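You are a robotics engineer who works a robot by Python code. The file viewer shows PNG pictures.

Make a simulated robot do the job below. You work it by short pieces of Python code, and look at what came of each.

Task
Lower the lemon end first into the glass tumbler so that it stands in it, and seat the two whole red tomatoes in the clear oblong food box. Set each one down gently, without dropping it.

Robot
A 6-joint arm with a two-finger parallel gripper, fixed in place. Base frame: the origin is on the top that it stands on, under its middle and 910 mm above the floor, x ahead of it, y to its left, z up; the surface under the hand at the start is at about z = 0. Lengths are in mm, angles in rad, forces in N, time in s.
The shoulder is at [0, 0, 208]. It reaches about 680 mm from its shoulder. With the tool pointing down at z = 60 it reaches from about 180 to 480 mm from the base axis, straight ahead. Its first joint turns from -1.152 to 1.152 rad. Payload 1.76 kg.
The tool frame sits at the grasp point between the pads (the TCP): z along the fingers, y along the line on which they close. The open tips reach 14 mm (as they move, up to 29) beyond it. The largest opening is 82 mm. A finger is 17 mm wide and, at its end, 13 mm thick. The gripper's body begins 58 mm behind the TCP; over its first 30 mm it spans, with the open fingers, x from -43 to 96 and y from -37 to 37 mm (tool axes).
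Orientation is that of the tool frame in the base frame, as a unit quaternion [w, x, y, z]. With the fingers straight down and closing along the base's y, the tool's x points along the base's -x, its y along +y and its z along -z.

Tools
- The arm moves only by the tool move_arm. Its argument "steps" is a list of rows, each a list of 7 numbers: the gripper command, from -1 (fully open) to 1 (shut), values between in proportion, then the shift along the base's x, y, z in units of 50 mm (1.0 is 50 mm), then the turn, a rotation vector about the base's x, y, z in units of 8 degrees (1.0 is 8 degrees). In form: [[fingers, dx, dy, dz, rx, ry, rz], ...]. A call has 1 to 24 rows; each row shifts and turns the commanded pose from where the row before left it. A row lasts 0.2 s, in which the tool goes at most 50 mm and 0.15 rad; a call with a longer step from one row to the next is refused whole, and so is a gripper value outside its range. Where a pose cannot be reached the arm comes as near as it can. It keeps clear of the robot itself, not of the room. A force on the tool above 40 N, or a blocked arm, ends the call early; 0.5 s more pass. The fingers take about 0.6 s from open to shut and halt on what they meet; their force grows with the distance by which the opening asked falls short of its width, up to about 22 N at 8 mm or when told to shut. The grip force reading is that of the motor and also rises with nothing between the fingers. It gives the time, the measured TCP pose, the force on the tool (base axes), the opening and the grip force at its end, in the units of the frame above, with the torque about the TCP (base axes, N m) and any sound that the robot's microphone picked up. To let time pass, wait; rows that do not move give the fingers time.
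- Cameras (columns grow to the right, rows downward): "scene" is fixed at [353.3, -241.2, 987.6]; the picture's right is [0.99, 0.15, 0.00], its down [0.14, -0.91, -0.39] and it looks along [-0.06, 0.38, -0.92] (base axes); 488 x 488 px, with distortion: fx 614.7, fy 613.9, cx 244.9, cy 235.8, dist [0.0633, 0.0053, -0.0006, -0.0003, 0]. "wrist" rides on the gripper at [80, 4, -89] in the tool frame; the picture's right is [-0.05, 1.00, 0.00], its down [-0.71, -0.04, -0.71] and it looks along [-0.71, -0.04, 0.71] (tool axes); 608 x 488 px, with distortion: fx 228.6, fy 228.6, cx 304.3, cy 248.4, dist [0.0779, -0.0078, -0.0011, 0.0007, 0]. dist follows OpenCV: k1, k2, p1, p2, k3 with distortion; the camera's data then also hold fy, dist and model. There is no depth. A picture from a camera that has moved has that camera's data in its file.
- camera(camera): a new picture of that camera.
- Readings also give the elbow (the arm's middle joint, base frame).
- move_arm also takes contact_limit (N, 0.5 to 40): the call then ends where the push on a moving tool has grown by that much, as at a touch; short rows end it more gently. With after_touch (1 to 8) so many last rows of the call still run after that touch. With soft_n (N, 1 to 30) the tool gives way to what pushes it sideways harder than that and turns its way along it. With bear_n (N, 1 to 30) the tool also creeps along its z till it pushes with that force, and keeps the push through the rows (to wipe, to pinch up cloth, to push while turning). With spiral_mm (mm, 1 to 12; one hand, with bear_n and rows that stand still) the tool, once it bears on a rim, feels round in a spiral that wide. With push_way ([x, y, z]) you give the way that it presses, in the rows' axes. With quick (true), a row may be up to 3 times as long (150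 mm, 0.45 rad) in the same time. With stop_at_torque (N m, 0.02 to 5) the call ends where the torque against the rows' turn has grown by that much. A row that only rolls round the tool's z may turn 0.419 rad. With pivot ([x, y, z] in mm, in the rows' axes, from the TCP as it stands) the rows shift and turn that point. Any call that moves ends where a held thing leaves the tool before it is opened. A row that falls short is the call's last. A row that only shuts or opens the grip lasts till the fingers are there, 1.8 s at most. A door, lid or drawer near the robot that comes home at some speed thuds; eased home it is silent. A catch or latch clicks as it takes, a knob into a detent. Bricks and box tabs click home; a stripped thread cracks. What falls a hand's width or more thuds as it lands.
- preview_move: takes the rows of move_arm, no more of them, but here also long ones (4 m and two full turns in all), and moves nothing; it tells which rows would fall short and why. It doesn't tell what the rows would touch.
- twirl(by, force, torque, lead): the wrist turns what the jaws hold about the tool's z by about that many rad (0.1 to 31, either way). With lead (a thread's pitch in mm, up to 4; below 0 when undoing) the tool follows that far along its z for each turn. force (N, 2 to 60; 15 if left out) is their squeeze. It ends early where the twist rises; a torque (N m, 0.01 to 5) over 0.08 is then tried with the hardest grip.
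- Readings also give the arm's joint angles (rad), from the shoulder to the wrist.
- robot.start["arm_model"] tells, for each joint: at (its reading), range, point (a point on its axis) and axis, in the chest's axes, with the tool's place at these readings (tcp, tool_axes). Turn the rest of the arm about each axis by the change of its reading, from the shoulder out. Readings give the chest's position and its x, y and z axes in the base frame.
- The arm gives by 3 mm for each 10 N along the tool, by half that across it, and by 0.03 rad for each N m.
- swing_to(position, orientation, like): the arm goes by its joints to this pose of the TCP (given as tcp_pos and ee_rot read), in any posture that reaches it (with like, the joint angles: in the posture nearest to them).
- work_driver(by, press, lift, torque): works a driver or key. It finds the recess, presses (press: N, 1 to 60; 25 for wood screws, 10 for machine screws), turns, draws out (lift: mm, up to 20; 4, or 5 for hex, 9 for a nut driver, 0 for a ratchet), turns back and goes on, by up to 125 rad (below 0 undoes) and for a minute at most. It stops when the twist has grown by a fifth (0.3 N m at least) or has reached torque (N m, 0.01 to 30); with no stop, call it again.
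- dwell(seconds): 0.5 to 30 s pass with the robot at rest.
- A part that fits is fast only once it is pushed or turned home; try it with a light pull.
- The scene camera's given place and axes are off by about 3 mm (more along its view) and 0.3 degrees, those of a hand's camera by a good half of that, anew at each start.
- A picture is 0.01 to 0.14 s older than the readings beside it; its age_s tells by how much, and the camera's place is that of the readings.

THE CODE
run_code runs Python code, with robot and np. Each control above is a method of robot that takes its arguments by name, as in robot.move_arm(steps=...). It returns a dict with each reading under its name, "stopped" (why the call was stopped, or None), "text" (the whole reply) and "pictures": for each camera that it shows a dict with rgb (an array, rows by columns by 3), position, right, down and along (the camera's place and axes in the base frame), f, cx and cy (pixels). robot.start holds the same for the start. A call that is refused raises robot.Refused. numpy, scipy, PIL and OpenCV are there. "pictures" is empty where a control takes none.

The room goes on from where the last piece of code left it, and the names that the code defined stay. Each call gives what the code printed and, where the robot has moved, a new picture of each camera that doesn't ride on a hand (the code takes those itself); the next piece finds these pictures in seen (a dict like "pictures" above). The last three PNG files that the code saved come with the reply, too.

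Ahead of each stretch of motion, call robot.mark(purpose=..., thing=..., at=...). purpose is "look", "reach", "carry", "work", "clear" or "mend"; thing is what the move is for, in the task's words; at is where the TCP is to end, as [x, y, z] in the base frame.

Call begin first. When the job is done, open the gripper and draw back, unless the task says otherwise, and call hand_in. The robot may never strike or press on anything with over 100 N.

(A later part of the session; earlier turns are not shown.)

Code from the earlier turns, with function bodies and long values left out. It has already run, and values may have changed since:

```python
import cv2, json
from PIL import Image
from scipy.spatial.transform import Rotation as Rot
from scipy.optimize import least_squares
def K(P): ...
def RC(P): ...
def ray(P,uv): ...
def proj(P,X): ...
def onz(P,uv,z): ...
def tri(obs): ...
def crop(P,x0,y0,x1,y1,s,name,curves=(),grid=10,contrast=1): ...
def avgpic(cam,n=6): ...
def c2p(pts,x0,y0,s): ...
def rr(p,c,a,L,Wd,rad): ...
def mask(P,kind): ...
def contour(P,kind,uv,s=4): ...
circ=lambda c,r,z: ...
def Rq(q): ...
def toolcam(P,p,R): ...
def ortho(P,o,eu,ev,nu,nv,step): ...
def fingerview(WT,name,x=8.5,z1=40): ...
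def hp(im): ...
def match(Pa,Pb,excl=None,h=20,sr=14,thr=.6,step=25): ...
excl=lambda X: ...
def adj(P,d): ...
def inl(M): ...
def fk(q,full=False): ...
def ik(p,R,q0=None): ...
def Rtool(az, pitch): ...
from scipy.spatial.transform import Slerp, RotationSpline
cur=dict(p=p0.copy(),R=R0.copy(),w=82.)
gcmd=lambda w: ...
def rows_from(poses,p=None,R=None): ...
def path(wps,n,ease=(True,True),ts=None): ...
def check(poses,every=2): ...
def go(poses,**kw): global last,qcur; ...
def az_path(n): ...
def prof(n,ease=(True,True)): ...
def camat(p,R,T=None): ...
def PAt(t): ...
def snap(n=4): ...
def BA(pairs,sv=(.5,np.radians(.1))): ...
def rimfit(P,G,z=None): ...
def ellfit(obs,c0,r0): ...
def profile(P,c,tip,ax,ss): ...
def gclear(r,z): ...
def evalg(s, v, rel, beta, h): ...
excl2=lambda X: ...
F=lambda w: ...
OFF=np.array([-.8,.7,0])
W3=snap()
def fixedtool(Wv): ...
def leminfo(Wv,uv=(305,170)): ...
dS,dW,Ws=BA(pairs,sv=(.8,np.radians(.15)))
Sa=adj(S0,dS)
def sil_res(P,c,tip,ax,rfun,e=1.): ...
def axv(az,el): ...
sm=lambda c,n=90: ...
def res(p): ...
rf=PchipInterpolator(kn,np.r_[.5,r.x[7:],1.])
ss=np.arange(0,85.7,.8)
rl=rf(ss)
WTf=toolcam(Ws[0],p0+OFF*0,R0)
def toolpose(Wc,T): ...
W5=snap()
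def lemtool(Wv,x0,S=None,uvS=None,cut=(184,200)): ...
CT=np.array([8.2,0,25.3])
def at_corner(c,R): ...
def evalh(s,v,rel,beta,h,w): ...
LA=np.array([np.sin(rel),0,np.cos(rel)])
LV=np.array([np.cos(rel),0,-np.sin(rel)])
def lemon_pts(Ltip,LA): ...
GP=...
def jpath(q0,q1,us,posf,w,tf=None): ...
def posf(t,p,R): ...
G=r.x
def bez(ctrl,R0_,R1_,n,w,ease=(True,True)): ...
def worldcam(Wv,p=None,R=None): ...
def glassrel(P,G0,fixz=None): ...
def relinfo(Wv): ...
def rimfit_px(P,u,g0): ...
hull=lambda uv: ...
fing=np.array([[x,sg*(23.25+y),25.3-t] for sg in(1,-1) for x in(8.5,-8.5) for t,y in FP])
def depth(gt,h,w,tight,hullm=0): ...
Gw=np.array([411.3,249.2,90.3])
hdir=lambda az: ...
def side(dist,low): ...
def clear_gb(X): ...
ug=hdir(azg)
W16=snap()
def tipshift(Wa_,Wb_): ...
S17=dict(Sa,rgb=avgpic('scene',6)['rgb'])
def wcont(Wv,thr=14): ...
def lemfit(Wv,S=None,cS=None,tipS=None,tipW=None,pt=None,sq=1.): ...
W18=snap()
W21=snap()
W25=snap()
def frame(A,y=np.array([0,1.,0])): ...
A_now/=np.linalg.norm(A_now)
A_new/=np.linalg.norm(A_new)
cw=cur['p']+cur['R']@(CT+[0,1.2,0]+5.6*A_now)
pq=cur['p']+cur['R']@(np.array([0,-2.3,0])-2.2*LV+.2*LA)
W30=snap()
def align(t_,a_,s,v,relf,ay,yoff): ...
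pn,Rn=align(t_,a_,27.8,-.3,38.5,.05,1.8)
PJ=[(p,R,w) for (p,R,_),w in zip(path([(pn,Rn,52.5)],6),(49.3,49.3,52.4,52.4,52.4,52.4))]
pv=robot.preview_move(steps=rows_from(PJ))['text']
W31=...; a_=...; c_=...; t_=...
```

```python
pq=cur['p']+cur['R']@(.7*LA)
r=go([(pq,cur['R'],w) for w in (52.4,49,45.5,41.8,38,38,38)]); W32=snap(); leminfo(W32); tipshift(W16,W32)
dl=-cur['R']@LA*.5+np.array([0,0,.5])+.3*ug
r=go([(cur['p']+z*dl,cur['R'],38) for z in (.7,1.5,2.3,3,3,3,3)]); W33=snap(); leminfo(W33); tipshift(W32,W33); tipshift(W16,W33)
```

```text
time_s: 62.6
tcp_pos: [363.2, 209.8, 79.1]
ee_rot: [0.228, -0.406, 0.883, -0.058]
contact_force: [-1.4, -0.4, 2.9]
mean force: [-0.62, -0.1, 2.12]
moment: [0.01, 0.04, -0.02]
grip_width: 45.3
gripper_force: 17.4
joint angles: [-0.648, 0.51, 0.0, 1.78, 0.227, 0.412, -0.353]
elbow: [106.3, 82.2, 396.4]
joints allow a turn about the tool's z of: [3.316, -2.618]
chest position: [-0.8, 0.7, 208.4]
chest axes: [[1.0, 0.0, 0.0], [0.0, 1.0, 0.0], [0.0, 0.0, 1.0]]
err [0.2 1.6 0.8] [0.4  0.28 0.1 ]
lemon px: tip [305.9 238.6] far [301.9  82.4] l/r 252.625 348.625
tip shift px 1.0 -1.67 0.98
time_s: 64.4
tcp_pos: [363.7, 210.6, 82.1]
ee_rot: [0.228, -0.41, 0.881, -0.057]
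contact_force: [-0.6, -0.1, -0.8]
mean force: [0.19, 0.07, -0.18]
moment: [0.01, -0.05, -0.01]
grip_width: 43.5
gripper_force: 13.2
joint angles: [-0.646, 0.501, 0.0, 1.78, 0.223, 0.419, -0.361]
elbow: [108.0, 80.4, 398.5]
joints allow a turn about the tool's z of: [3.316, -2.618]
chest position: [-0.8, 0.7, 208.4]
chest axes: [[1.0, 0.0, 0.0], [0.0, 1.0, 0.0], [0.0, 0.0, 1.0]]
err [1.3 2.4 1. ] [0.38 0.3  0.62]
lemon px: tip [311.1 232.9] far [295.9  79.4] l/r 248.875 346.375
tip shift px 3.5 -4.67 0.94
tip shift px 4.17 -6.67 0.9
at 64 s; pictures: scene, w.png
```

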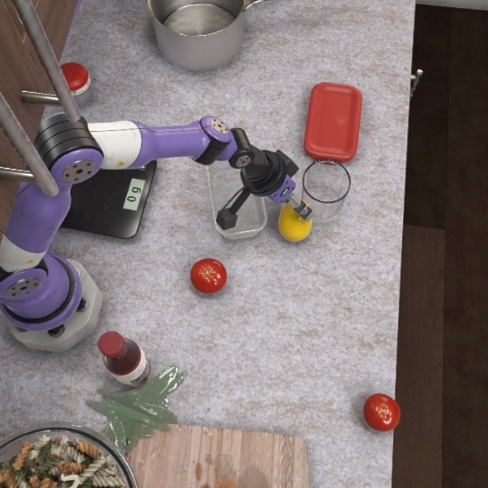

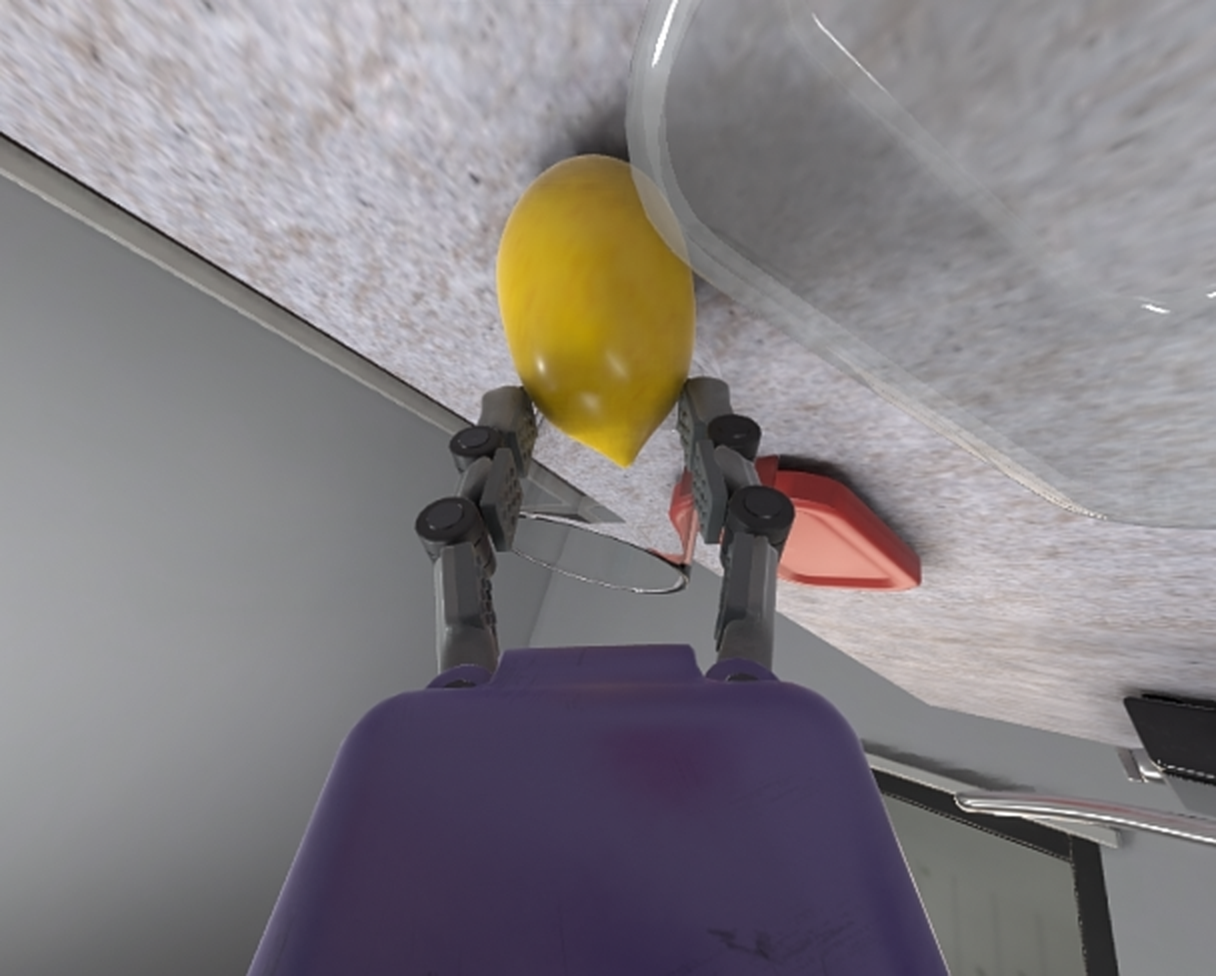

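```python
a_=np.array([np.sin(np.radians(41.5)),-np.tan(np.radians(7.4)),np.cos(np.radians(41.5))]); a_/=np.linalg.norm(a_)
t_=CT+[0,.9,0]-23.3*a_+.5*frame(a_)[:,0]
pn,Rn=align(t_,a_,28.8,-.3,38.5,.085,1.9)
PJ=[(p,R,w) for (p,R,_),w in zip(path([(pn,Rn,52.5)],7),(46,46,49.1,49.1,52.2,52.2,52.2))]
pv=robot.preview_move(steps=rows_from(PJ))['text']; print(pv,pn-cur['p'],clear_gb((fing+np.sign(fing)*[0,3,0])@Rn.T+pn+OFF),clear_gb(GP@Rn.T+pn+OFF),(GP@Rn.T+pn)[:,2].min(),'lemon axis',cur['R']@a_); check(PJ,3)
if 'every row' in pv and min(clear_gb(GP@Rn.T+pn+OFF))>6:
    r=go(PJ); W34=snap(); leminfo(W34); tipshift(W16,W34)
    c_=wcont(W34,50); t_,a_=lemfit(W34,tipW=c_[c_[:,1].argmax()]); print('  s,v',(CT-t_)@a_,(CT-t_)@np.cross([0,1,0],a_))
```

```text
every row is in reach [-1.87947866  0.8378932  -6.00409066] (14.2, 13.5) (15.4, 15.4) 32.91531940538698 lemon axis [ 0.0541325  -0.51859937 -0.85330204]
max step 1.2693874056182841 0.04404812080753382
0 [362. 208.  81.] [-0.66  0.5   1.79  0.25  0.41 -0.36] 0.0 [[105, 82, 398], [235, 183, 286], [273, 195, 253]] cam [272. 131. 118.]
3 [361. 209.  78.] [-0.73  0.54  1.78  0.38  0.4  -0.42] 0.0 [[103, 93, 394], [224, 202, 278], [263, 211, 245]] cam [271. 133. 118.]
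6 [361. 209.  75.] [-0.78  0.57  1.77  0.48  0.38 -0.46] 0.0 [[102, 102, 389], [216, 215, 270], [256, 222, 238]] cam [270. 135. 118.]
time_s: 66.2
tcp_pos: [360.0, 210.4, 75.5]
ee_rot: [0.232, -0.447, 0.849, -0.156]
contact_force: [0.5, -0.2, -0.2]
moment: [0.02, 0.03, 0.0]
grip_width: 52.2
gripper_force: 0.1
joint angles: [-0.782, 0.567, 0.0, 1.763, 0.471, 0.387, -0.461]
elbow: [101.9, 103.5, 388.1]
joints allow a turn about the tool's z of: [3.316, -2.443]
chest position: [-0.8, 0.7, 208.4]
chest axes: [[1.0, 0.0, 0.0], [0.0, 1.0, 0.0], [0.0, 0.0, 1.0]]
err [-0.5  1.3  0.4] [0.24 0.37 0.48]
lemon px: tip [308.6 239.4] far [309.4  88.9] l/r 253.875 354.625
tip shift px 5.0 0.33 0.98
tip [-8.2  2.9  3.6] axis [ 0.605 -0.017  0.796] rel 37.2 centre [20.2  2.  41. ] rms 0.4266727796980001
  s,v 27.273305427246797 -0.051754807439913626
at 66 s; pictures: scene, w.png
```

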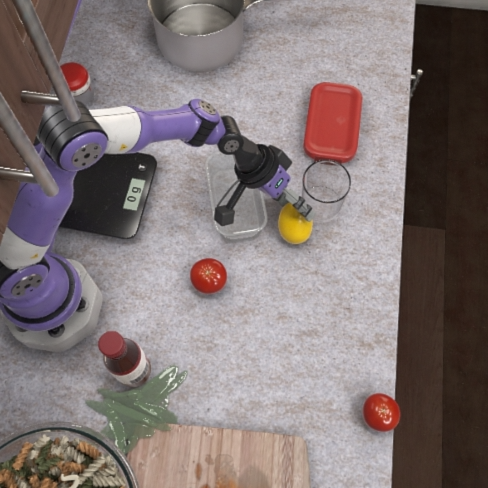

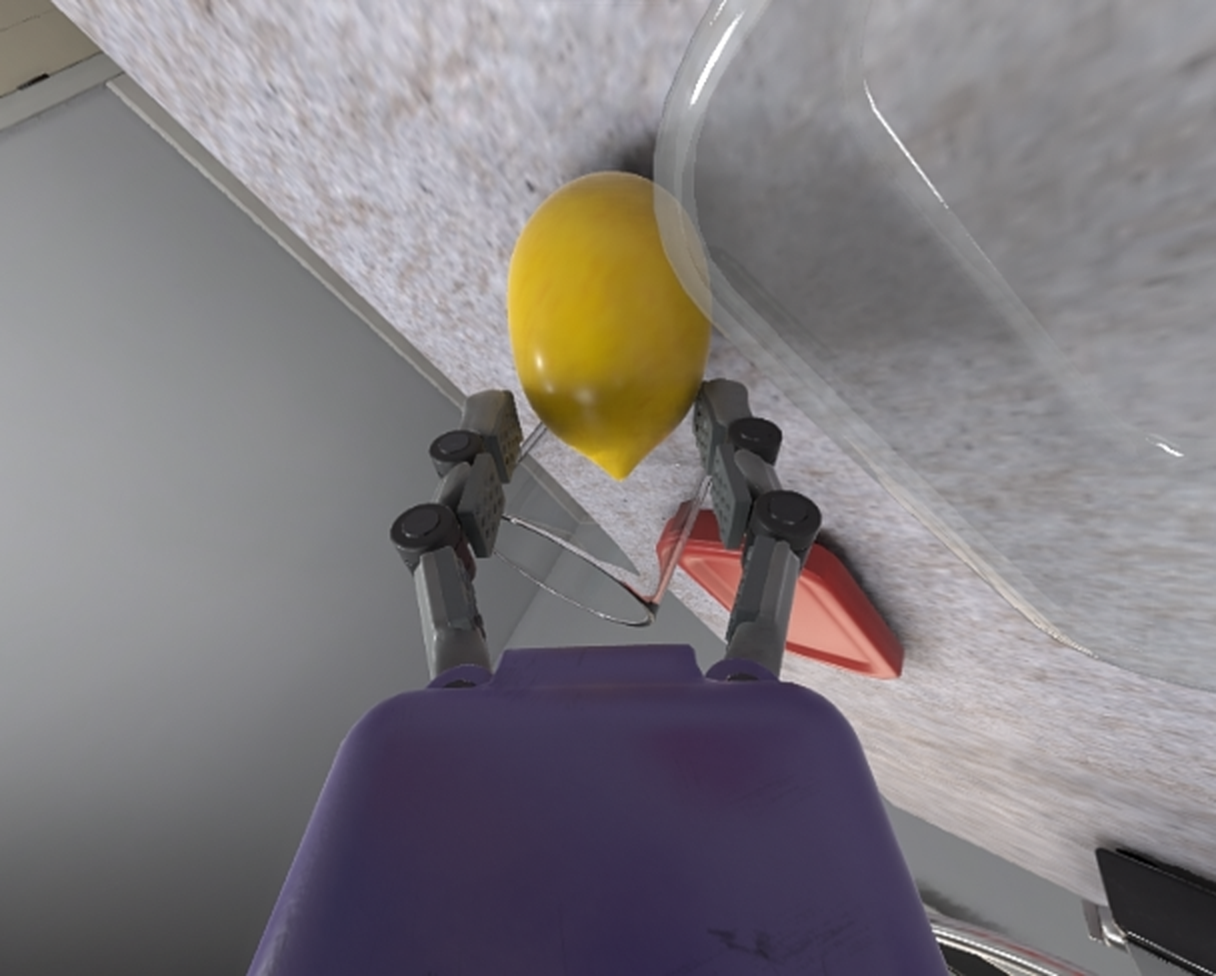

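```python
from scipy.ndimage import map_coordinates, gaussian_filter
W34=snap(12)
def unwrap(Wv,t_,a_,sq=1.):
    Fm=frame(a_); s=np.arange(12,74,.4); an=np.radians(np.arange(-65,65,.8))
    X=t_+s[:,None,None]*Fm[:,2]+rf(s)[:,None,None]*(np.cos(an)[None,:,None]*Fm[:,0]+sq*np.sin(an)[None,:,None]*Fm[:,1])
    uv=proj(WTf,X.reshape(-1,3)); im=np.stack([map_coordinates(Wv['rgb'][...,k].astype(float),[uv[:,1],uv[:,0]],order=1) for k in range(3)],-1).reshape(len(s),len(an),3)
    hue=(im[...,1]-im[...,2])/(im[...,0]-im[...,2]+1e-3); ok=(im[...,2]<.42*im[...,0]).astype(float); ok=(gaussian_filter(ok,2)>.97).astype(float)
    g=lambda x,sg:gaussian_filter(x*ok,sg)/(gaussian_filter(ok,sg)+1e-6)
    return (g(hue,1.5)-g(hue,9))*ok
U={};fits={}
for n_,Wv in (('W3',W3),('W5',W5),('W18',W18),('W21',W21),('W25',W25),('W30',W30),('W31',W31),('W34',W34)):
    c_=wcont(Wv,50); fits[n_]=lemfit(Wv,tipW=c_[c_[:,1].argmax()]); U[n_]=unwrap(Wv,*fits[n_])
ims=[cv2.resize(np.clip(128+u*7000,0,255).astype(np.uint8),None,fx=2.2,fy=2.2) for u in U.values()]
Image.fromarray(np.vstack([np.hstack(ims[:4]),np.hstack(ims[4:])])).save('a.png')
from scipy.signal import correlate
def spin(u0,u1):
    u0=np.clip(u0,-.012,.012);u1=np.clip(u1,-.012,.012)
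    c=correlate(u1,u0,mode='full',method='fft')/np.sqrt((u0**2).sum()*(u1**2).sum()); i0,j0=u0.shape[0]-1,u0.shape[1]-1
    c=c[i0-6:i0+7,j0-70:j0+71]; i,j=np.unravel_index(c.argmax(),c.shape); return round((j-70)*.8,1),round((i-6)*.4,1),round(c.max(),2)
ks=list(U)
for i,k in enumerate(ks): print(k,spin(U['W5'],U[k]),spin(U[ks[i-1]],U[k]))
```

```text
tip [-3.8 -0.4  6.1] axis [0.586 0.026 0.81 ] rel 35.9 centre [23.8  0.8 44.2] rms 0.3294512541511124
tip [-7.4 -0.5  2.5] axis [0.591 0.008 0.806] rel 36.2 centre [20.4 -0.1 40.4] rms 0.33715677811346995
tip [-4.1  1.7  3.8] axis [ 0.566 -0.008  0.825] rel 34.5 centre [22.5  1.4 42.5] rms 0.5178041894932617
tip [-5.   1.2  2.7] axis [ 0.575 -0.003  0.818] rel 35.1 centre [22.   1.1 41.2] rms 0.5366647750962024
tip [-7.6  0.8  3.3] axis [ 0.605 -0.005  0.796] rel 37.2 centre [20.8  0.5 40.7] rms 0.5169329762956718
tip [-10.7   4.5   8.6] axis [ 0.685 -0.072  0.725] rel 43.4 centre [21.5  1.2 42.7] rms 0.5904377062333866
tip [-9.9  3.   4.4] axis [ 0.658 -0.018  0.753] rel 41.1 centre [21.   2.1 39.8] rms 0.4639641967848666
tip [-8.2  2.9  3.5] axis [ 0.604 -0.019  0.797] rel 37.2 centre [20.2  2.1 41. ] rms 0.42873762709520513
W3 (np.float64(0.0), np.float64(-0.4), np.float64(0.88)) (np.float64(-21.6), np.float64(-1.2), np.float64(0.37))
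W5 (np.float64(0.0), np.float64(0.0), np.float64(1.0)) (np.float64(0.0), np.float64(0.4), np.float64(0.88))
W18 (np.float64(0.8), np.float64(0.0), np.float64(0.52)) (np.float64(0.8), np.float64(0.0), np.float64(0.52))
W21 (np.float64(0.8), np.float64(0.0), np.float64(0.53)) (np.float64(0.0), np.float64(0.0), np.float64(0.9))
W25 (np.float64(2.4), np.float64(0.4), np.float64(0.51)) (np.float64(1.6), np.float64(0.4), np.float64(0.83))
W30 (np.float64(11.2), np.float64(0.4), np.float64(0.33)) (np.float64(8.0), np.float64(-0.4), np.float64(0.45))
W31 (np.float64(15.2), np.float64(1.2), np.float64(0.36)) (np.float64(2.4), np.float64(0.0), np.float64(0.75))
W34 (np.float64(21.6), np.float64(0.8), np.float64(0.38)) (np.float64(6.4), np.float64(-0.4), np.float64(0.59))
at 66 s; pictures: w.png, a.png
```

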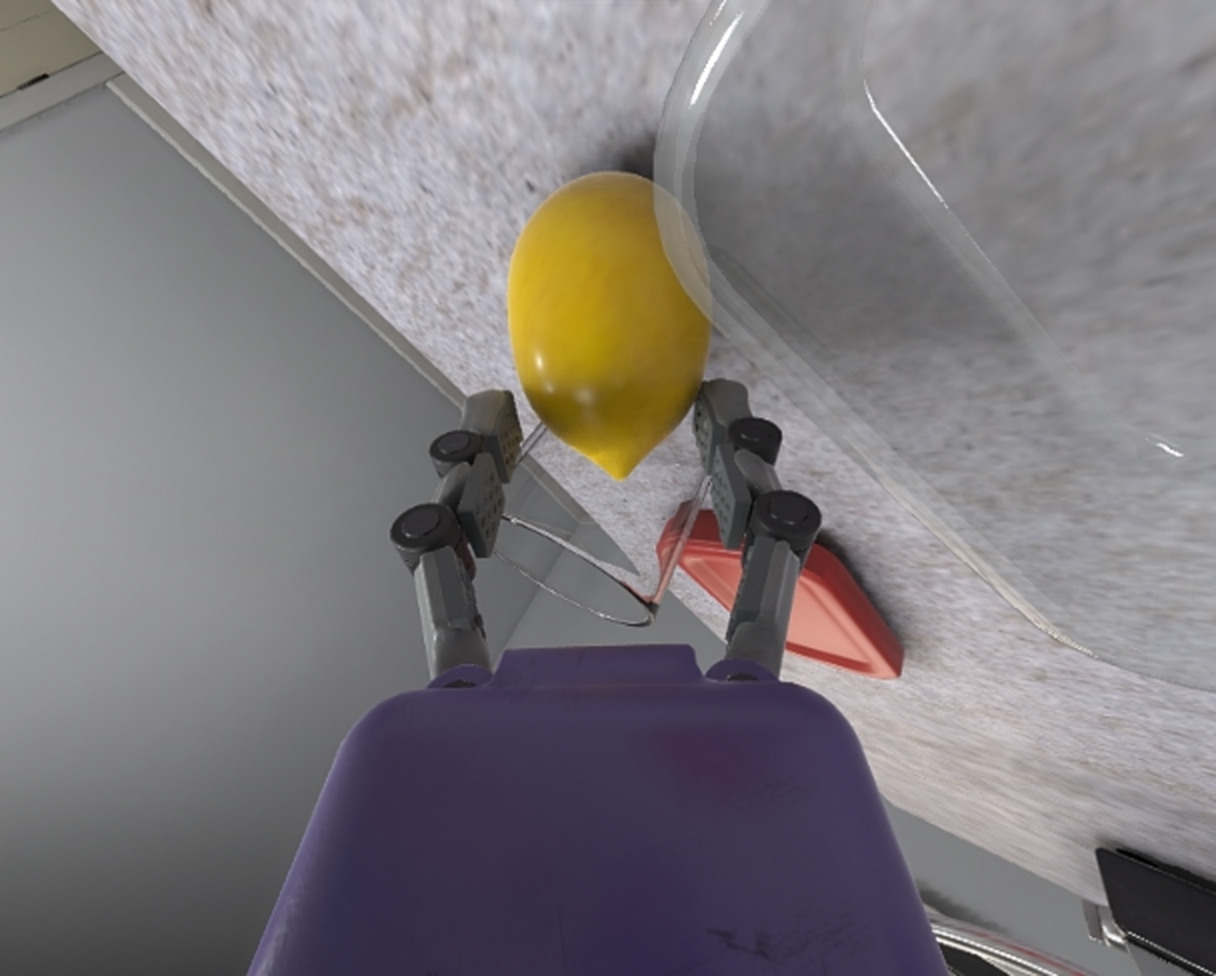

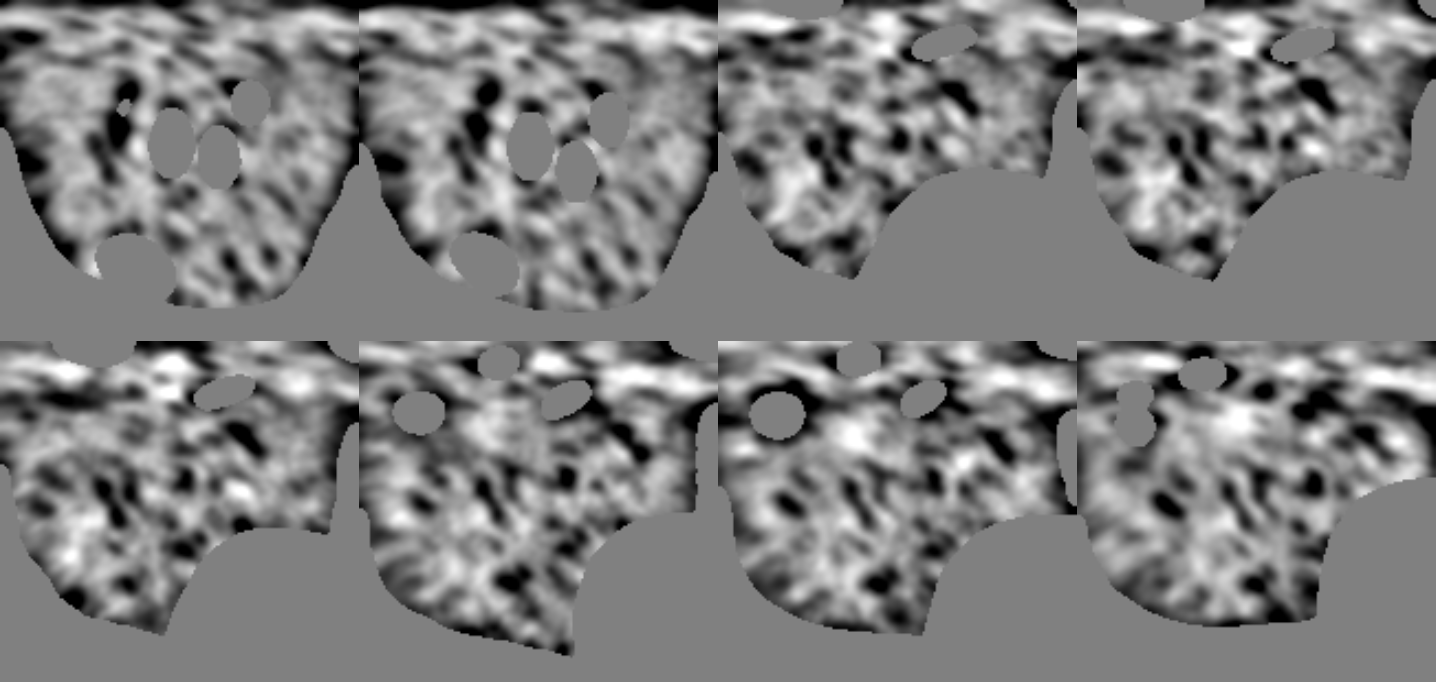

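```python
def truefit(t_,a_):
    # remove the single-view bias (reference grip: fit rel 36.2, v -0.9 = true rel 40, v 3), turning about the centre
    c=t_+47*a_; a2=Rot.from_rotvec(np.radians(3.8)*np.array([0,1.,0])).apply(a_); c=c-2.5*frame(a2)[:,0]; return c-47*a2,a2
bias=np.array([.7,1.0,.5])
t21,a21=truefit(*fits['W21']); p21=np.array([362.9,205.2,85.6]); R21=W21['R']
C21=p21+R21@(t21+47*a21); F21=R21@frame(a21)
t34,a34=truefit(*fits['W34']); C34=cur['p']+bias+cur['R']@(t34+47*a34)
print(C21,F21[:,2],np.linalg.norm((C21+OFF-Gw)[:2]),(lemon_pts(t21,a21)@R21.T+p21)[:,2].min(),clear_gb(lemon_pts(t21,a21)@R21.T+p21+OFF))
print(C34,cur['R']@a34,np.linalg.norm((C34+OFF-Gw)[:2]),(lemon_pts(t34,a34)@cur['R'].T+cur['p']+bias)[:,2].min(),clear_gb(lemon_pts(t34,a34)@cur['R'].T+cur['p']+bias+OFF))
S34=dict(Sa,rgb=avgpic('scene',6)['rgb'])
for P in (Sa,S17,S34):
    u,_=rimfit(P,G); X=onz(P,u,G[2])[:,:2]; r=least_squares(lambda p:np.linalg.norm(X-p,axis=1)-38.5,G[:2],loss='soft_l1',f_scale=.2); print(len(X),np.round(r.x,2))
crop(S34,255,155,355,255,11,'b.png',curves=[hull(proj(Sa,lemon_pts(t34,a34)@cur['R'].T+cur['p']+bias+OFF)),proj(Sa,circ(G,G[3],G[2]))],grid=0);
```

```text
[363.47901085 207.36572957  38.39398766] [-0.14818921 -0.13171215 -0.9801489 ] 63.68695933882186 0.3619781607362853 (-1.3, 14.4)
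[373.65749053 193.23870343  34.21587118] [ 0.09372258 -0.60356782 -0.79178404] 67.31743780828658 0.31991062348575383 (-1.1, 21.2)
57 [411.09 248.33]
57 [411.03 248.48]
58 [412.98 249.85]
at 66 s; pictures: b.png
```

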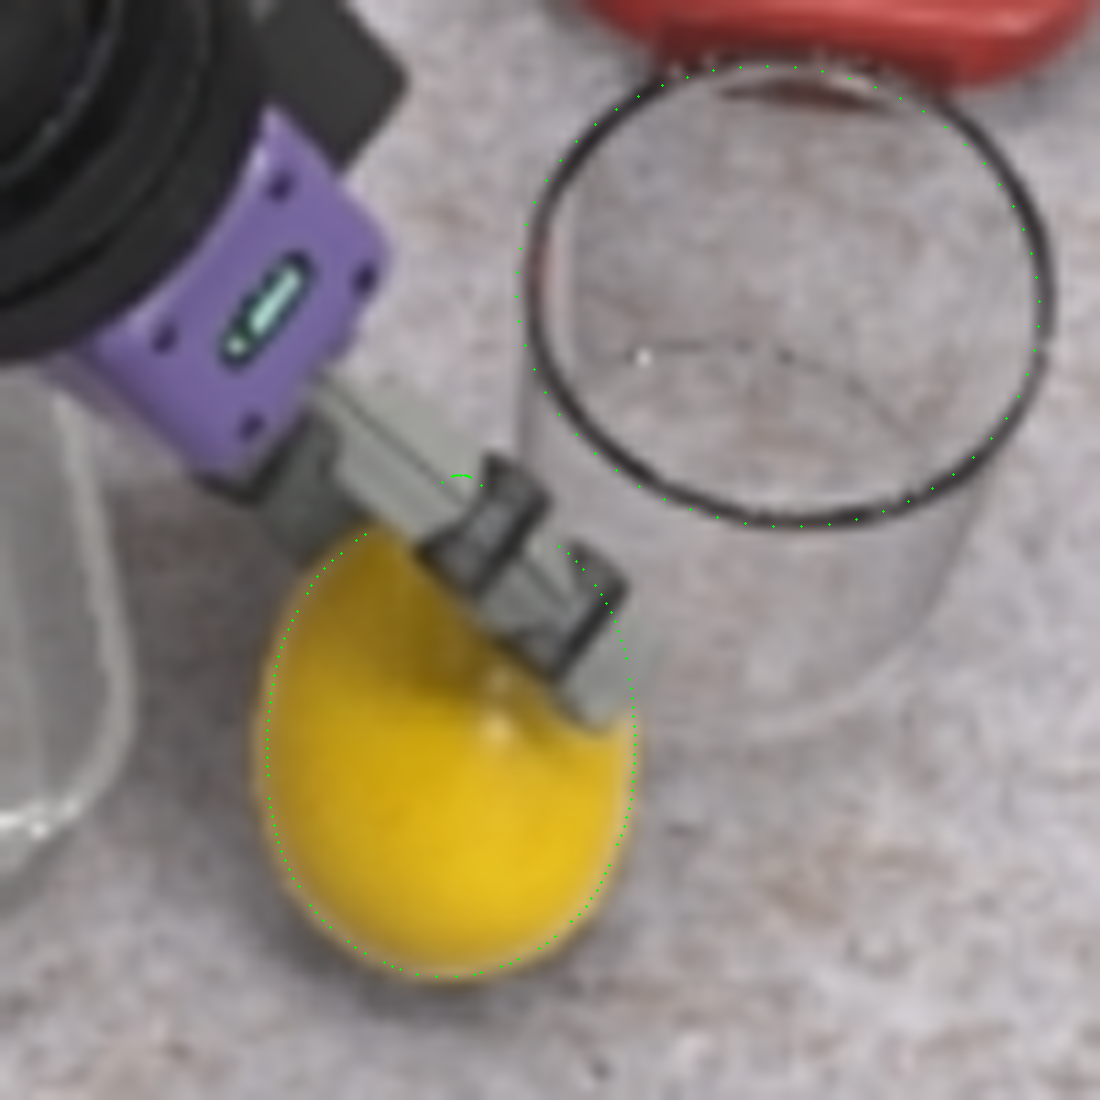

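```python
Gw=Gw+[1.9,1.5,0]; G=G+[1.9,1.5,0,0]
yt=cur['R'][:,1]
r=go([(cur['p']+d*yt,cur['R'],w) for d,w in ((1.2,49),(2.1,45.5),(2.1,41.3),(2.1,36.8),(2.1,36.8),(2.1,36.8))]); W35=snap(); leminfo(W35); tipshift(W16,W35)
```

```text
time_s: 67.8
tcp_pos: [358.5, 212.0, 76.1]
ee_rot: [0.233, -0.446, 0.85, -0.156]
contact_force: [0.0, 2.0, 4.0]
mean force: [-0.5, 0.83, 1.47]
moment: [0.04, 0.04, 0.03]
grip_width: 44.4
gripper_force: 21.7
joint angles: [-0.787, 0.564, 0.0, 1.766, 0.469, 0.387, -0.456]
elbow: [103.7, 101.8, 387.0]
joints allow a turn about the tool's z of: [3.316, -2.443]
chest position: [-0.8, 0.7, 208.4]
chest axes: [[1.0, 0.0, 0.0], [0.0, 1.0, 0.0], [0.0, 0.0, 1.0]]
err [-0.6  1.8  2. ] [0.34 0.28 0.35]
lemon px: tip [305.1 236.1] far [304.6  85.6] l/r 252.625 347.875
tip shift px 1.5 -3.67 0.98
at 68 s; pictures: scene, w.png
```

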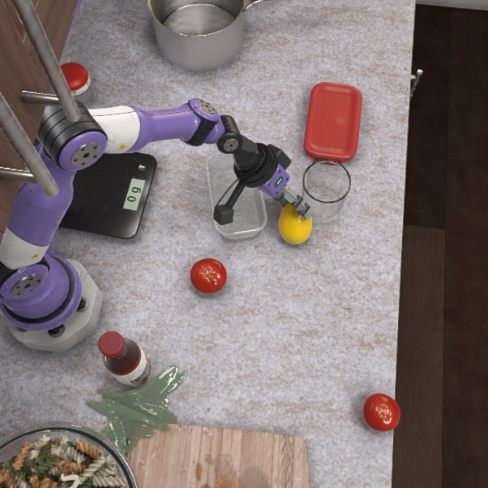

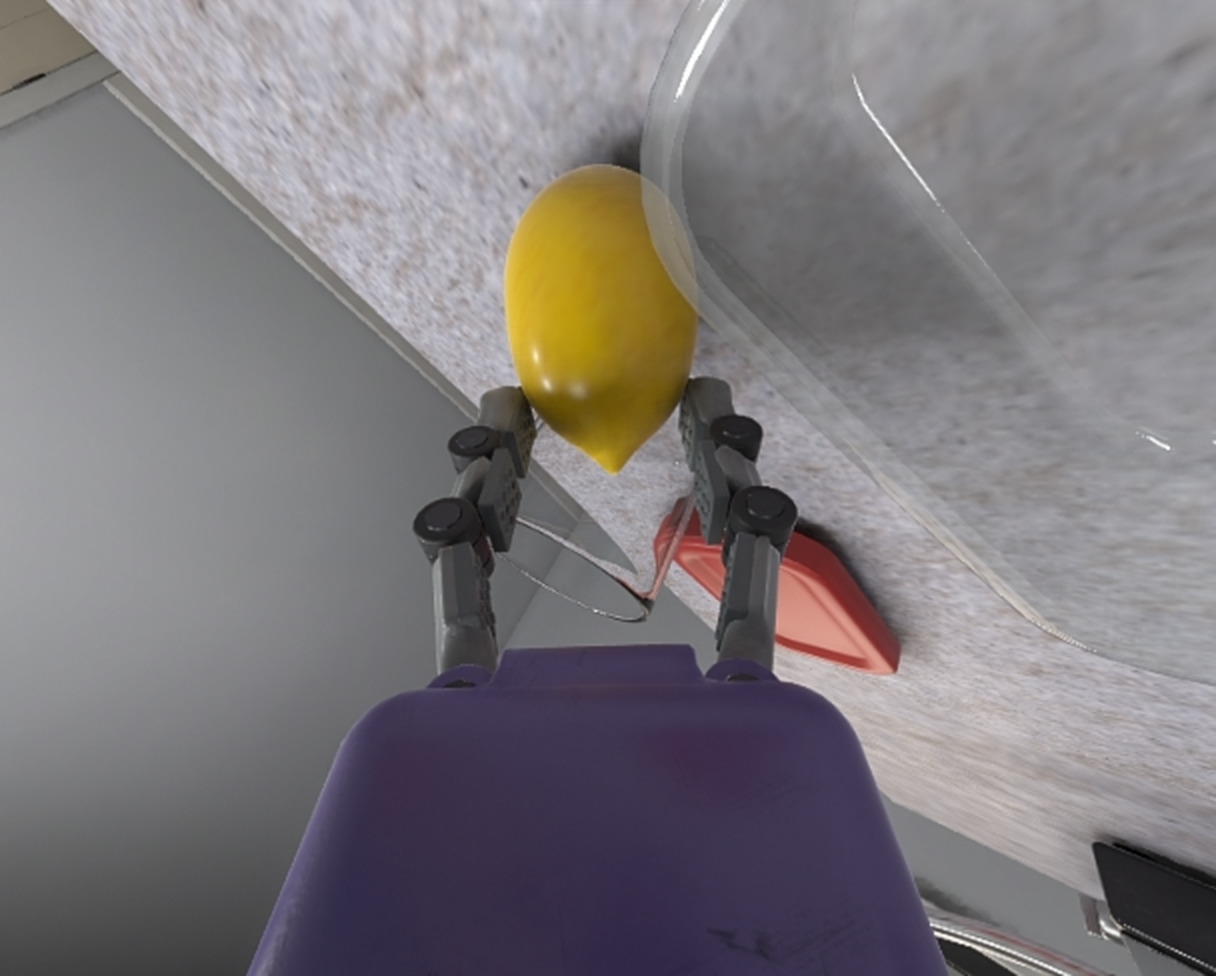

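```python
def inhand(s,tilt,reld=41,v=3):
    a=np.array([np.sin(np.radians(reld)),-np.tan(np.radians(tilt)),np.cos(np.radians(reld))]); a/=np.linalg.norm(a); return CT-s*a-v*frame(a)[:,0],a
Rz=lambda d:Rot.from_euler('z',d,degrees=True).as_matrix()
def rollpath(t,a,spin_,us,w,dz=0.,gap=1.0,ds=0.):
    L=lemon_pts(t,a); c=t+47*a; Rt_=F21@Rz(.8-spin_)@frame(a).T; sl=Slerp([0,1],Rot.from_matrix([cur['R'],Rt_]))
    C0=cur['p']+bias+cur['R']@c; low0=(L@cur['R'].T+cur['p'])[:,2].min(); C1=C21+[1.9,1.5,0]+gap*ug; out=[]
    for i,u in enumerate(us):
        R=sl(u).as_matrix(); p=C0+(C1-C0)*u-R@c-bias; p[2]=low0+dz*(i+1)/len(us)-(L@R.T)[:,2].min()
        cg_=clear_gb(L@R.T+p+bias+OFF)[0]; away=(p+R@c-Gw)*[1,1,0]; away/=np.linalg.norm(away)
        if cg_<-1.3+gap: p=p+away*(-1.3+gap-cg_)
        out.append((p,R,w))
    return out
t_,a_=inhand(25,1.3)
full=rollpath(t_,a_,21,prof(12),36.8); print([clear_gb(np.r_[fing+np.sign(fing)*[0,3,0],GP]@R.T+p+bias+OFF) for p,R,w in full]); check(full,4); print(robot.preview_move(steps=rows_from(full))['text'])
PK=rollpath(t_,a_,21,prof(8)*.5,36.8,dz=.3); PK+=[PK[-1]]*2
r=go(PK); W36=snap(); leminfo(W36); tipshift(W16,W36)
```

```text
[(14.0, 13.1), (13.8, 12.6), (13.4, 12.1), (12.7, 12.2), (12.1, 13.2), (11.3, 14.7), (10.4, 16.7), (9.7, 18.5), (9.1, 18.5), (8.5, 18.6), (7.9, 18.8), (7.6, 18.9)]
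max step 2.0973949230976556 0.07485564505938794
0 [359. 210.  75.] [-0.78  0.56  1.78  0.45  0.38 -0.45] 0.0 [[102, 100, 391], [216, 213, 271], [256, 220, 239]] cam [269. 134. 117.]
4 [360. 207.  81.] [-0.58  0.48  1.82  0.11  0.4  -0.48] 0.0 [[107, 70, 402], [245, 160, 289], [280, 177, 255]] cam [283. 117. 118.]
8 [363. 202.  85.] [-0.33  0.52  1.75 -0.34  0.47 -0.49] 0.0 [[128, 43, 397], [287, 97, 288], [316, 125, 257]] cam [300.  97. 111.]
11 [364. 201.  85.] [-0.24  0.57  1.7  -0.5   0.5  -0.48] 0.0 [[141, 35, 389], [304, 75, 281], [331, 107, 252]] cam [307.  92. 105.]
every row is in reach
time_s: 69.9
tcp_pos: [362.0, 207.6, 86.0]
ee_rot: [0.222, -0.472, 0.853, 0.008]
contact_force: [0.2, 0.4, 6.0]
mean force: [0.33, 0.54, 6.21]
moment: [-0.04, -0.12, 0.0]
grip_width: 38.0
gripper_force: 3.1
joint angles: [-0.513, 0.471, 0.0, 1.798, -0.012, 0.424, -0.49]
elbow: [109.4, 62.2, 403.8]
joints allow a turn about the tool's z of: [3.491, -2.443]
chest position: [-0.8, 0.7, 208.4]
chest axes: [[1.0, 0.0, 0.0001], [0.0, 1.0, 0.0], [-0.0001, 0.0, 1.0]]
err [0.9 1.8 3.8] [ 0.27 -0.05  0.42]
lemon px: tip [319.1 220.4] far [279.9  66.1] l/r 236.625 344.125
tip shift px 6.67 -16.83 0.78
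at 70 s; pictures: scene, w.png
```

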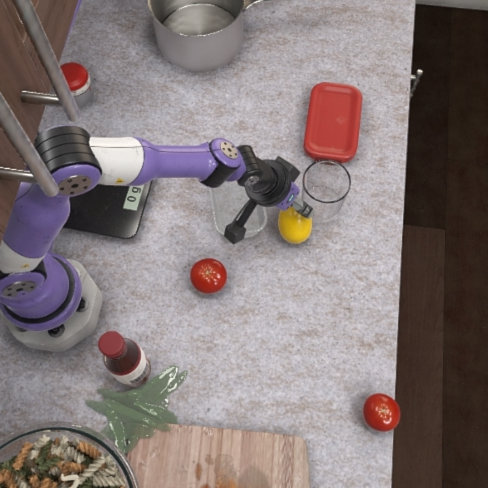

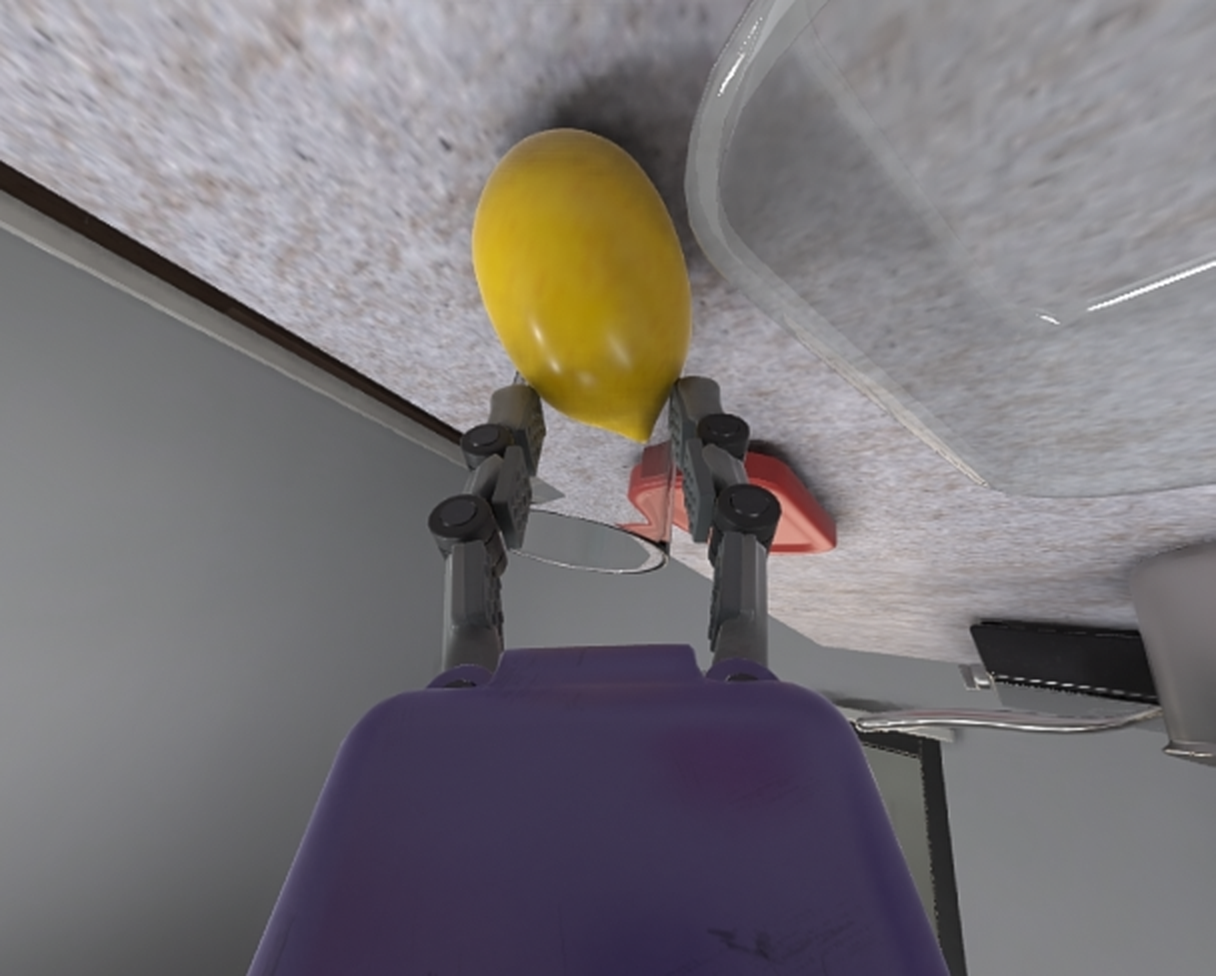

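```python
def worldfit(Wv,S,x0,use_low=True,show=True):
    Rt=Wv['R']; pt=(Wv['tcp']+OFF+toolpose(adj(Wv,dW),WTf)[0]+[0,1.2,.5])/2; Pw=camat(pt,Rt,fixedtool(Wv))
    u0=proj(Pw,[x0[:3]+47*axv(*x0[3:])])[0]; cw_=sm(contour(Wv,'y',u0),120); u1=proj(S,[x0[:3]+62*axv(*x0[3:])])[0]; cs_=sm(contour(S,'y',u1),70)
    x=x0.copy()
    for thr in (4,2,1.2):
        kw=np.abs(sil_res(Pw,cw_,x[:3],axv(*x[3:]),rf))<thr; ks_=np.abs(sil_res(S,cs_,x[:3],axv(*x[3:]),rf))<thr+.5
        def f(p):
            A=axv(*p[3:]); low=(p[2]+ss*A[2]-rl*np.sqrt(1-A[2]**2)).min()
            return np.r_[sil_res(Pw,cw_[kw],p[:3],A,rf)+.3,sil_res(S,cs_[ks_],p[:3],A,rf)*.7,low*(2 if use_low else 0)]
        r=least_squares(f,x,loss='soft_l1',f_scale=.4,x_scale=[1,1,1,.03,.02],max_nfev=25); x=r.x
    A=axv(*x[3:]); print('world tip',np.round(x[:3],1),'axis',np.round(A,3),'lean',round(np.degrees(np.arccos(-A[2])),1),'centre',np.round(x[:3]+47*A,1),kw.sum(),ks_.sum(),round(np.std(r.fun),2))
    t,a=Rt.T@(x[:3]-pt),Rt.T@A; print('in tool: tip',np.round(t,1),'axis',np.round(a,3),'centre',np.round(t+47*a,1),'s,v',round((CT-t)@a,1),round((CT-t)@frame(a)[:,0],1),'rel',round(np.degrees(np.arctan2(a[0],a[2])),1))
    if show:
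        L=lemon_pts(x[:3],A); ia=crop(Pw,200,40,400,280,4,None,curves=[hull(proj(Pw,L))],grid=0); u=u1.astype(int); ib=crop(S,u[0]-40,u[1]-60,u[0]+50,u[1]+36,10,None,curves=[hull(proj(S,L))],grid=0); Image.fromarray(np.hstack([ia,ib])).save('b.png')
    return x,pt
def xof(tip,A): return np.r_[tip,np.arctan2(A[1],A[0]),np.arcsin(A[2])]
A34=W34['R']@a34; S36=dict(Sa,rgb=avgpic('scene',6)['rgb'])
X36,pt36=worldfit(W36,S36,xof(C34+OFF-47*A34,A34))
ph2=np.linspace(0,2*np.pi,120,endpoint=False); BODY=np.array([[r_*np.cos(t),r_*np.sin(t),s-47] for s,r_ in zip(ss,rl) for t in ph2])
def contacts(C,Fm):
    X=BODY@Fm.T+C; i=X[:,2].argmin(); d=np.linalg.norm(X[:,:2]-Gw[:2],axis=1)-(40-(89.5-X[:,2])*.063)+1.2; j=d.argmin(); return X[i],X[j],d[j]
def simroll(C,Fm,n,step=2.):
    out=[]
    for k in range(n):
        for _ in range(2):
            a,b,d=contacts(C,Fm); rad=(C-Gw)*[1,1,0]; C=C-[0,0,a[2]]-d*rad/np.linalg.norm(rad)
        a,b,d=contacts(C,Fm); w=(b-a)/np.linalg.norm(b-a); tq=np.cross(C-a,[0,0,-1.3])@w; out.append((C.copy(),Fm.copy(),tq))
        Rr=Rot.from_rotvec(w*np.radians(step)).as_matrix(); C=a+Rr@(C-a); Fm=Rr@Fm
    return out
A=axv(*X36[3:]); print(contacts(X36[:3]+47*A,frame(A)))
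SR=simroll(X36[:3]+47*A,frame(A),45)
for k,(C,Fm,tq) in enumerate(SR):
    if k%3==0: A=Fm[:,2]; print(2*k,np.round(C,1),'lean',round(np.degrees(np.arccos(-A[2]))),'az',round(np.degrees(np.arctan2(A[1],A[0]))%360),'pos az',round(np.degrees(np.arctan2(*(C-Gw)[1::-1]))%360),'tq',round(tq,1),np.round(C-29*A,1))
```

```text
world tip [363.9 224.   70.6] axis [ 0.171 -0.614 -0.77 ] lean 39.6 centre [371.9 195.1  34.4] 118 55 0.42
in tool: tip [-7.3 10.8 18.1] axis [ 0.712 -0.328  0.621] centre [26.1 -4.6 47.3] s,v 19.1 4.8 rel 48.9
(array([373.23503359, 189.23959045,   0.70023938]), array([387.47621743, 221.89218066,  44.29488191]), np.float64(2.669204713649468))
0 [373.6 197.3  33.7] lean 40 az 286 pos az 233 tq -2.9 [368.6 215.1  56.1]
6 [375.1 196.3  34. ] lean 37 az 287 pos az 235 tq -3.6 [370.1 213.1  57.1]
12 [376.7 195.3  34.3] lean 35 az 287 pos az 237 tq -4.3 [371.8 211.2  58.1]
18 [378.2 194.4  34.6] lean 33 az 287 pos az 238 tq -3.9 [373.6 209.4  59. ]
24 [379.7 193.5  34.9] lean 31 az 287 pos az 240 tq -3.9 [375.5 207.6  59.9]
30 [381.3 192.7  35.2] lean 28 az 286 pos az 241 tq -3.4 [377.5 205.9  60.7]
36 [382.8 191.8  35.5] lean 26 az 285 pos az 243 tq -3.3 [379.6 204.4  61.5]
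42 [384.4 191.1  35.8] lean 25 az 283 pos az 244 tq -3.2 [381.8 202.9  62.1]
48 [386.  190.3  36. ] lean 23 az 280 pos az 246 tq -3.2 [384.1 201.5  62.7]
54 [387.5 189.6  36.3] lean 22 az 276 pos az 247 tq -3.0 [386.5 200.2  63.2]
60 [389.  189.   36.5] lean 20 az 270 pos az 249 tq -2.6 [388.9 199.1  63.7]
66 [390.5 188.4  36.7] lean 20 az 265 pos az 250 tq -1.7 [391.4 198.1  64. ]
72 [391.9 187.8  36.8] lean 19 az 258 pos az 251 tq -0.8 [393.9 197.2  64.2]
78 [393.4 187.3  36.8] lean 19 az 251 pos az 253 tq 0.1 [396.4 196.3  64.2]
84 [394.9 186.9  36.7] lean 19 az 245 pos az 254 tq 1.0 [399.  195.6  64.1]
at 70 s; pictures: b.png
```

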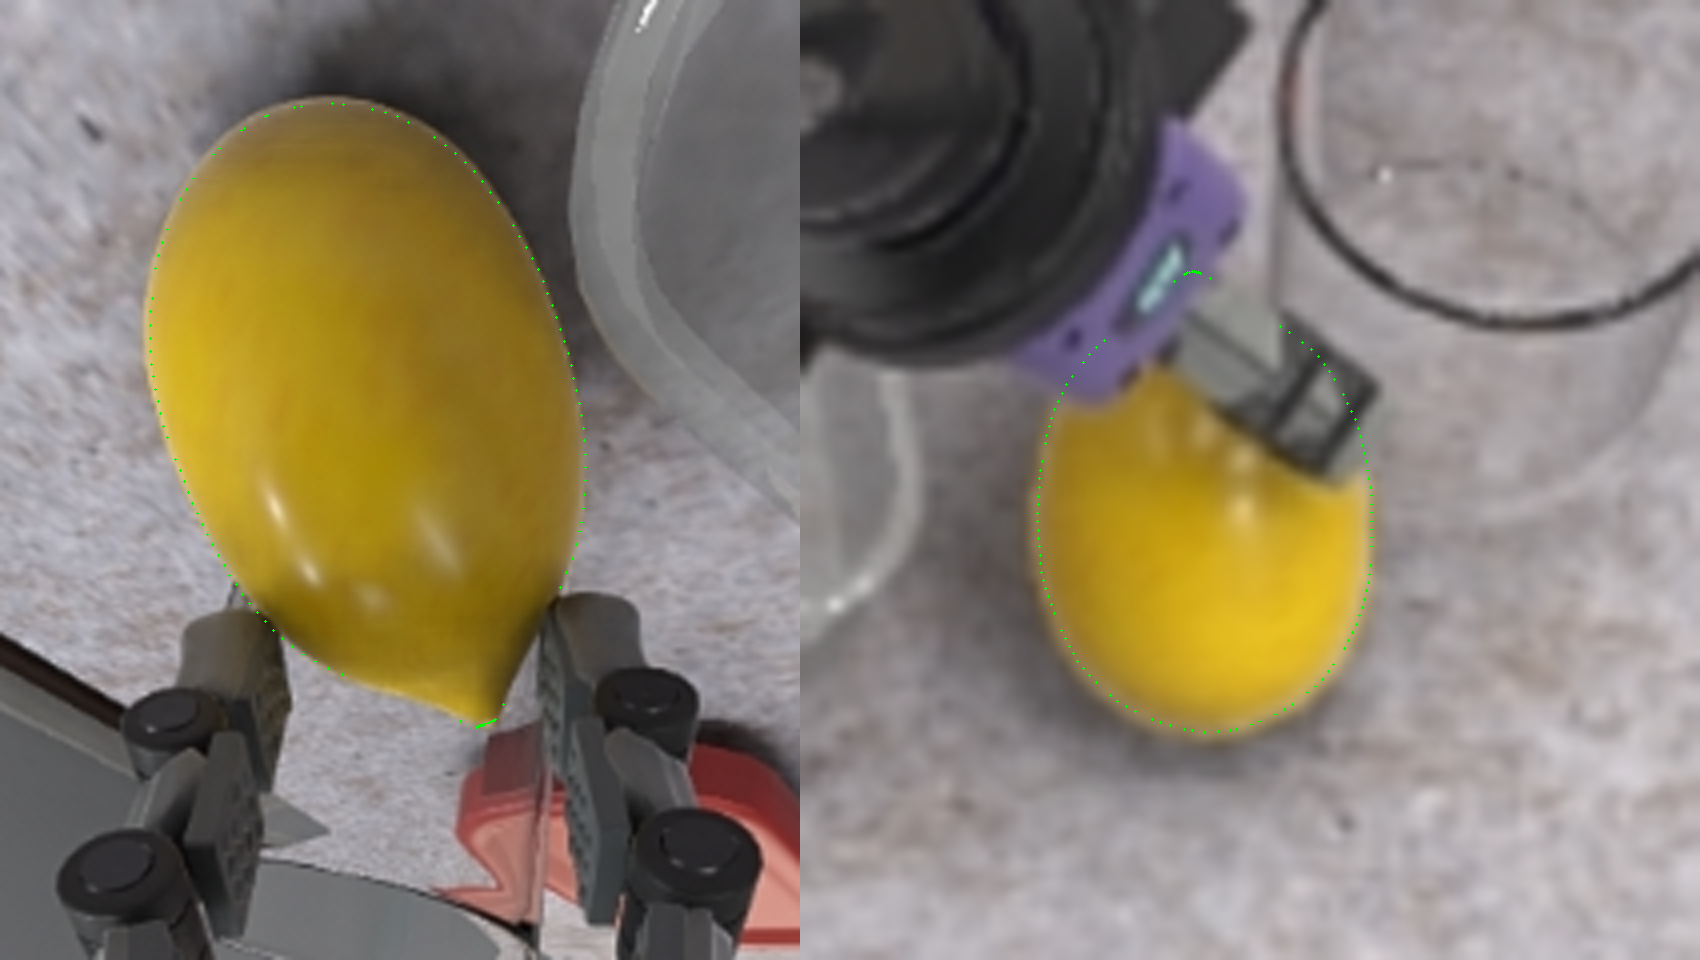

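```python
u,_=rimfit(S36,G); X=onz(S36,u,G[2])[:,:2]; print(least_squares(lambda p:np.linalg.norm(X-p,axis=1)-38.5,G[:2],loss='soft_l1',f_scale=.2).x)
RCn=lambda w:np.array([8.2,w/2,F(w)-1.7])
def rollplan(Xl,deg,Rend,sR1,w0,w1,n):
    A=axv(*Xl[3:]); C0=Xl[:3]+47*A; SR=simroll(C0,frame(A),int(deg)+1,1.); sl=Slerp([0,1],Rot.from_matrix([cur['R'],Rend]))
    rc0=cur['p']+bias+OFF+cur['R']@RCn(w0); sR0=(rc0-Xl[:3])@A
    def rc(u):
        C,Fm,_=SR[int(round(u*int(deg)))]; Fh=frame(Fm[:,2],sl(u).as_matrix()[:,1]); s=sR0+(sR1-sR0)*u
        return C+Fh@[2,float(rf(s))-1.2,s-47]
    e0=rc0-rc(0); print('sR0',sR0,'start offset',e0,'tq',SR[0][2],SR[-1][2]); out=[]
    for u in prof(n):
        w=w0+(w1-w0)*u; R=sl(u).as_matrix(); p=rc(u)+e0*(1-u)-R@RCn(w); out.append((p-bias-OFF,R,w))
        C,Fm,_=SR[int(round(u*int(deg)))]; lc=Fm.T@(p+R@(RCn(w)*[1,-1,1])-C)
        print('left gap',round(np.hypot(*lc[:2])-float(rf(lc[2]+47)),1),clear_gb(np.r_[fing+np.sign(fing)*[0,(w-46.5)/2,0],GP]@R.T+p),end=' | ')
    print(); return out
Rfin=Rtool(250,112); Rend=Slerp([0,1],Rot.from_matrix([cur['R'],Rfin]))(.2).as_matrix()
PL=rollplan(X36,28,Rend,19,39.5,55,7); pv=robot.preview_move(steps=rows_from(PL))['text']; print(pv,[np.round(p-cur['p'],1) for p,R,w in PL])
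```

```text
[412.97534558 249.84674768]
sR0 16.054125730373208 start offset [-2.64291515 -3.62137415  1.61599792] tq -2.8999610778402696 -3.6437210468693255
left gap -3.7 (9.8, 16.7) | left gap -2.3 (10.4, 18.0) | left gap -0.1 (11.4, 19.9) | left gap 2.4 (12.8, 22.2) | left gap 5.0 (14.4, 23.7) | left gap 6.9 (15.8, 24.8) | left gap 7.8 (15.8, 25.4) | 
every row is in reach [array([ 1.1, -0.7,  0. ]), array([ 3.4, -2. ,  0.1]), array([ 6.6, -3.6, -0.1]), array([10.2, -5.3, -0.2]), array([13.7, -6.6, -0.5]), array([16.4, -7.6, -0.6]), array([17.7, -8.1, -0.7])]
at 70 s; pictures: scene
```

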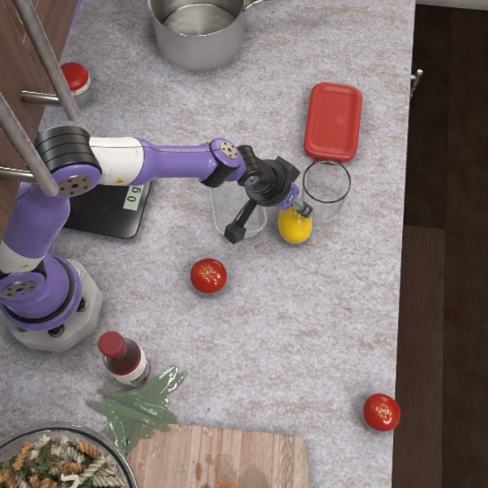

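```python
r=go(PL); W37=snap(8); S37=dict(Sa,rgb=avgpic('scene',6)['rgb'])
C,Fm,_=SR[14]; X37,pt37=worldfit(W37,S37,xof(C-47*Fm[:,2],Fm[:,2]))
```

```text
time_s: 71.7
tcp_pos: [379.2, 199.5, 83.5]
ee_rot: [0.208, -0.492, 0.845, 0.029]
contact_force: [0.4, 0.7, -0.2]
moment: [0.01, 0.01, -0.01]
grip_width: 55.5
gripper_force: 0.3
joint angles: [-0.426, 0.532, 0.0, 1.703, -0.112, 0.492, -0.557]
elbow: [126.6, 58.9, 394.1]
joints allow a turn about the tool's z of: [3.491, -2.443]
chest position: [-0.8, 0.7, 208.4]
chest axes: [[1.0, 0.0, 0.0], [0.0, 1.0, 0.0], [0.0, 0.0, 1.0]]
err [0.4 1.8 2. ] [0.2  0.12 0.42]
world tip [372.1 216.5  75.5] axis [ 0.136 -0.539 -0.831] lean 33.8 centre [378.5 191.2  36.5] 128 50 0.43
in tool: tip [-7.7 15.7  9.6] axis [ 0.699 -0.263  0.665] centre [25.2  3.4 40.9] s,v 25.7 -0.4 rel 46.4
at 72 s; pictures: scene, w.png, b.png
```

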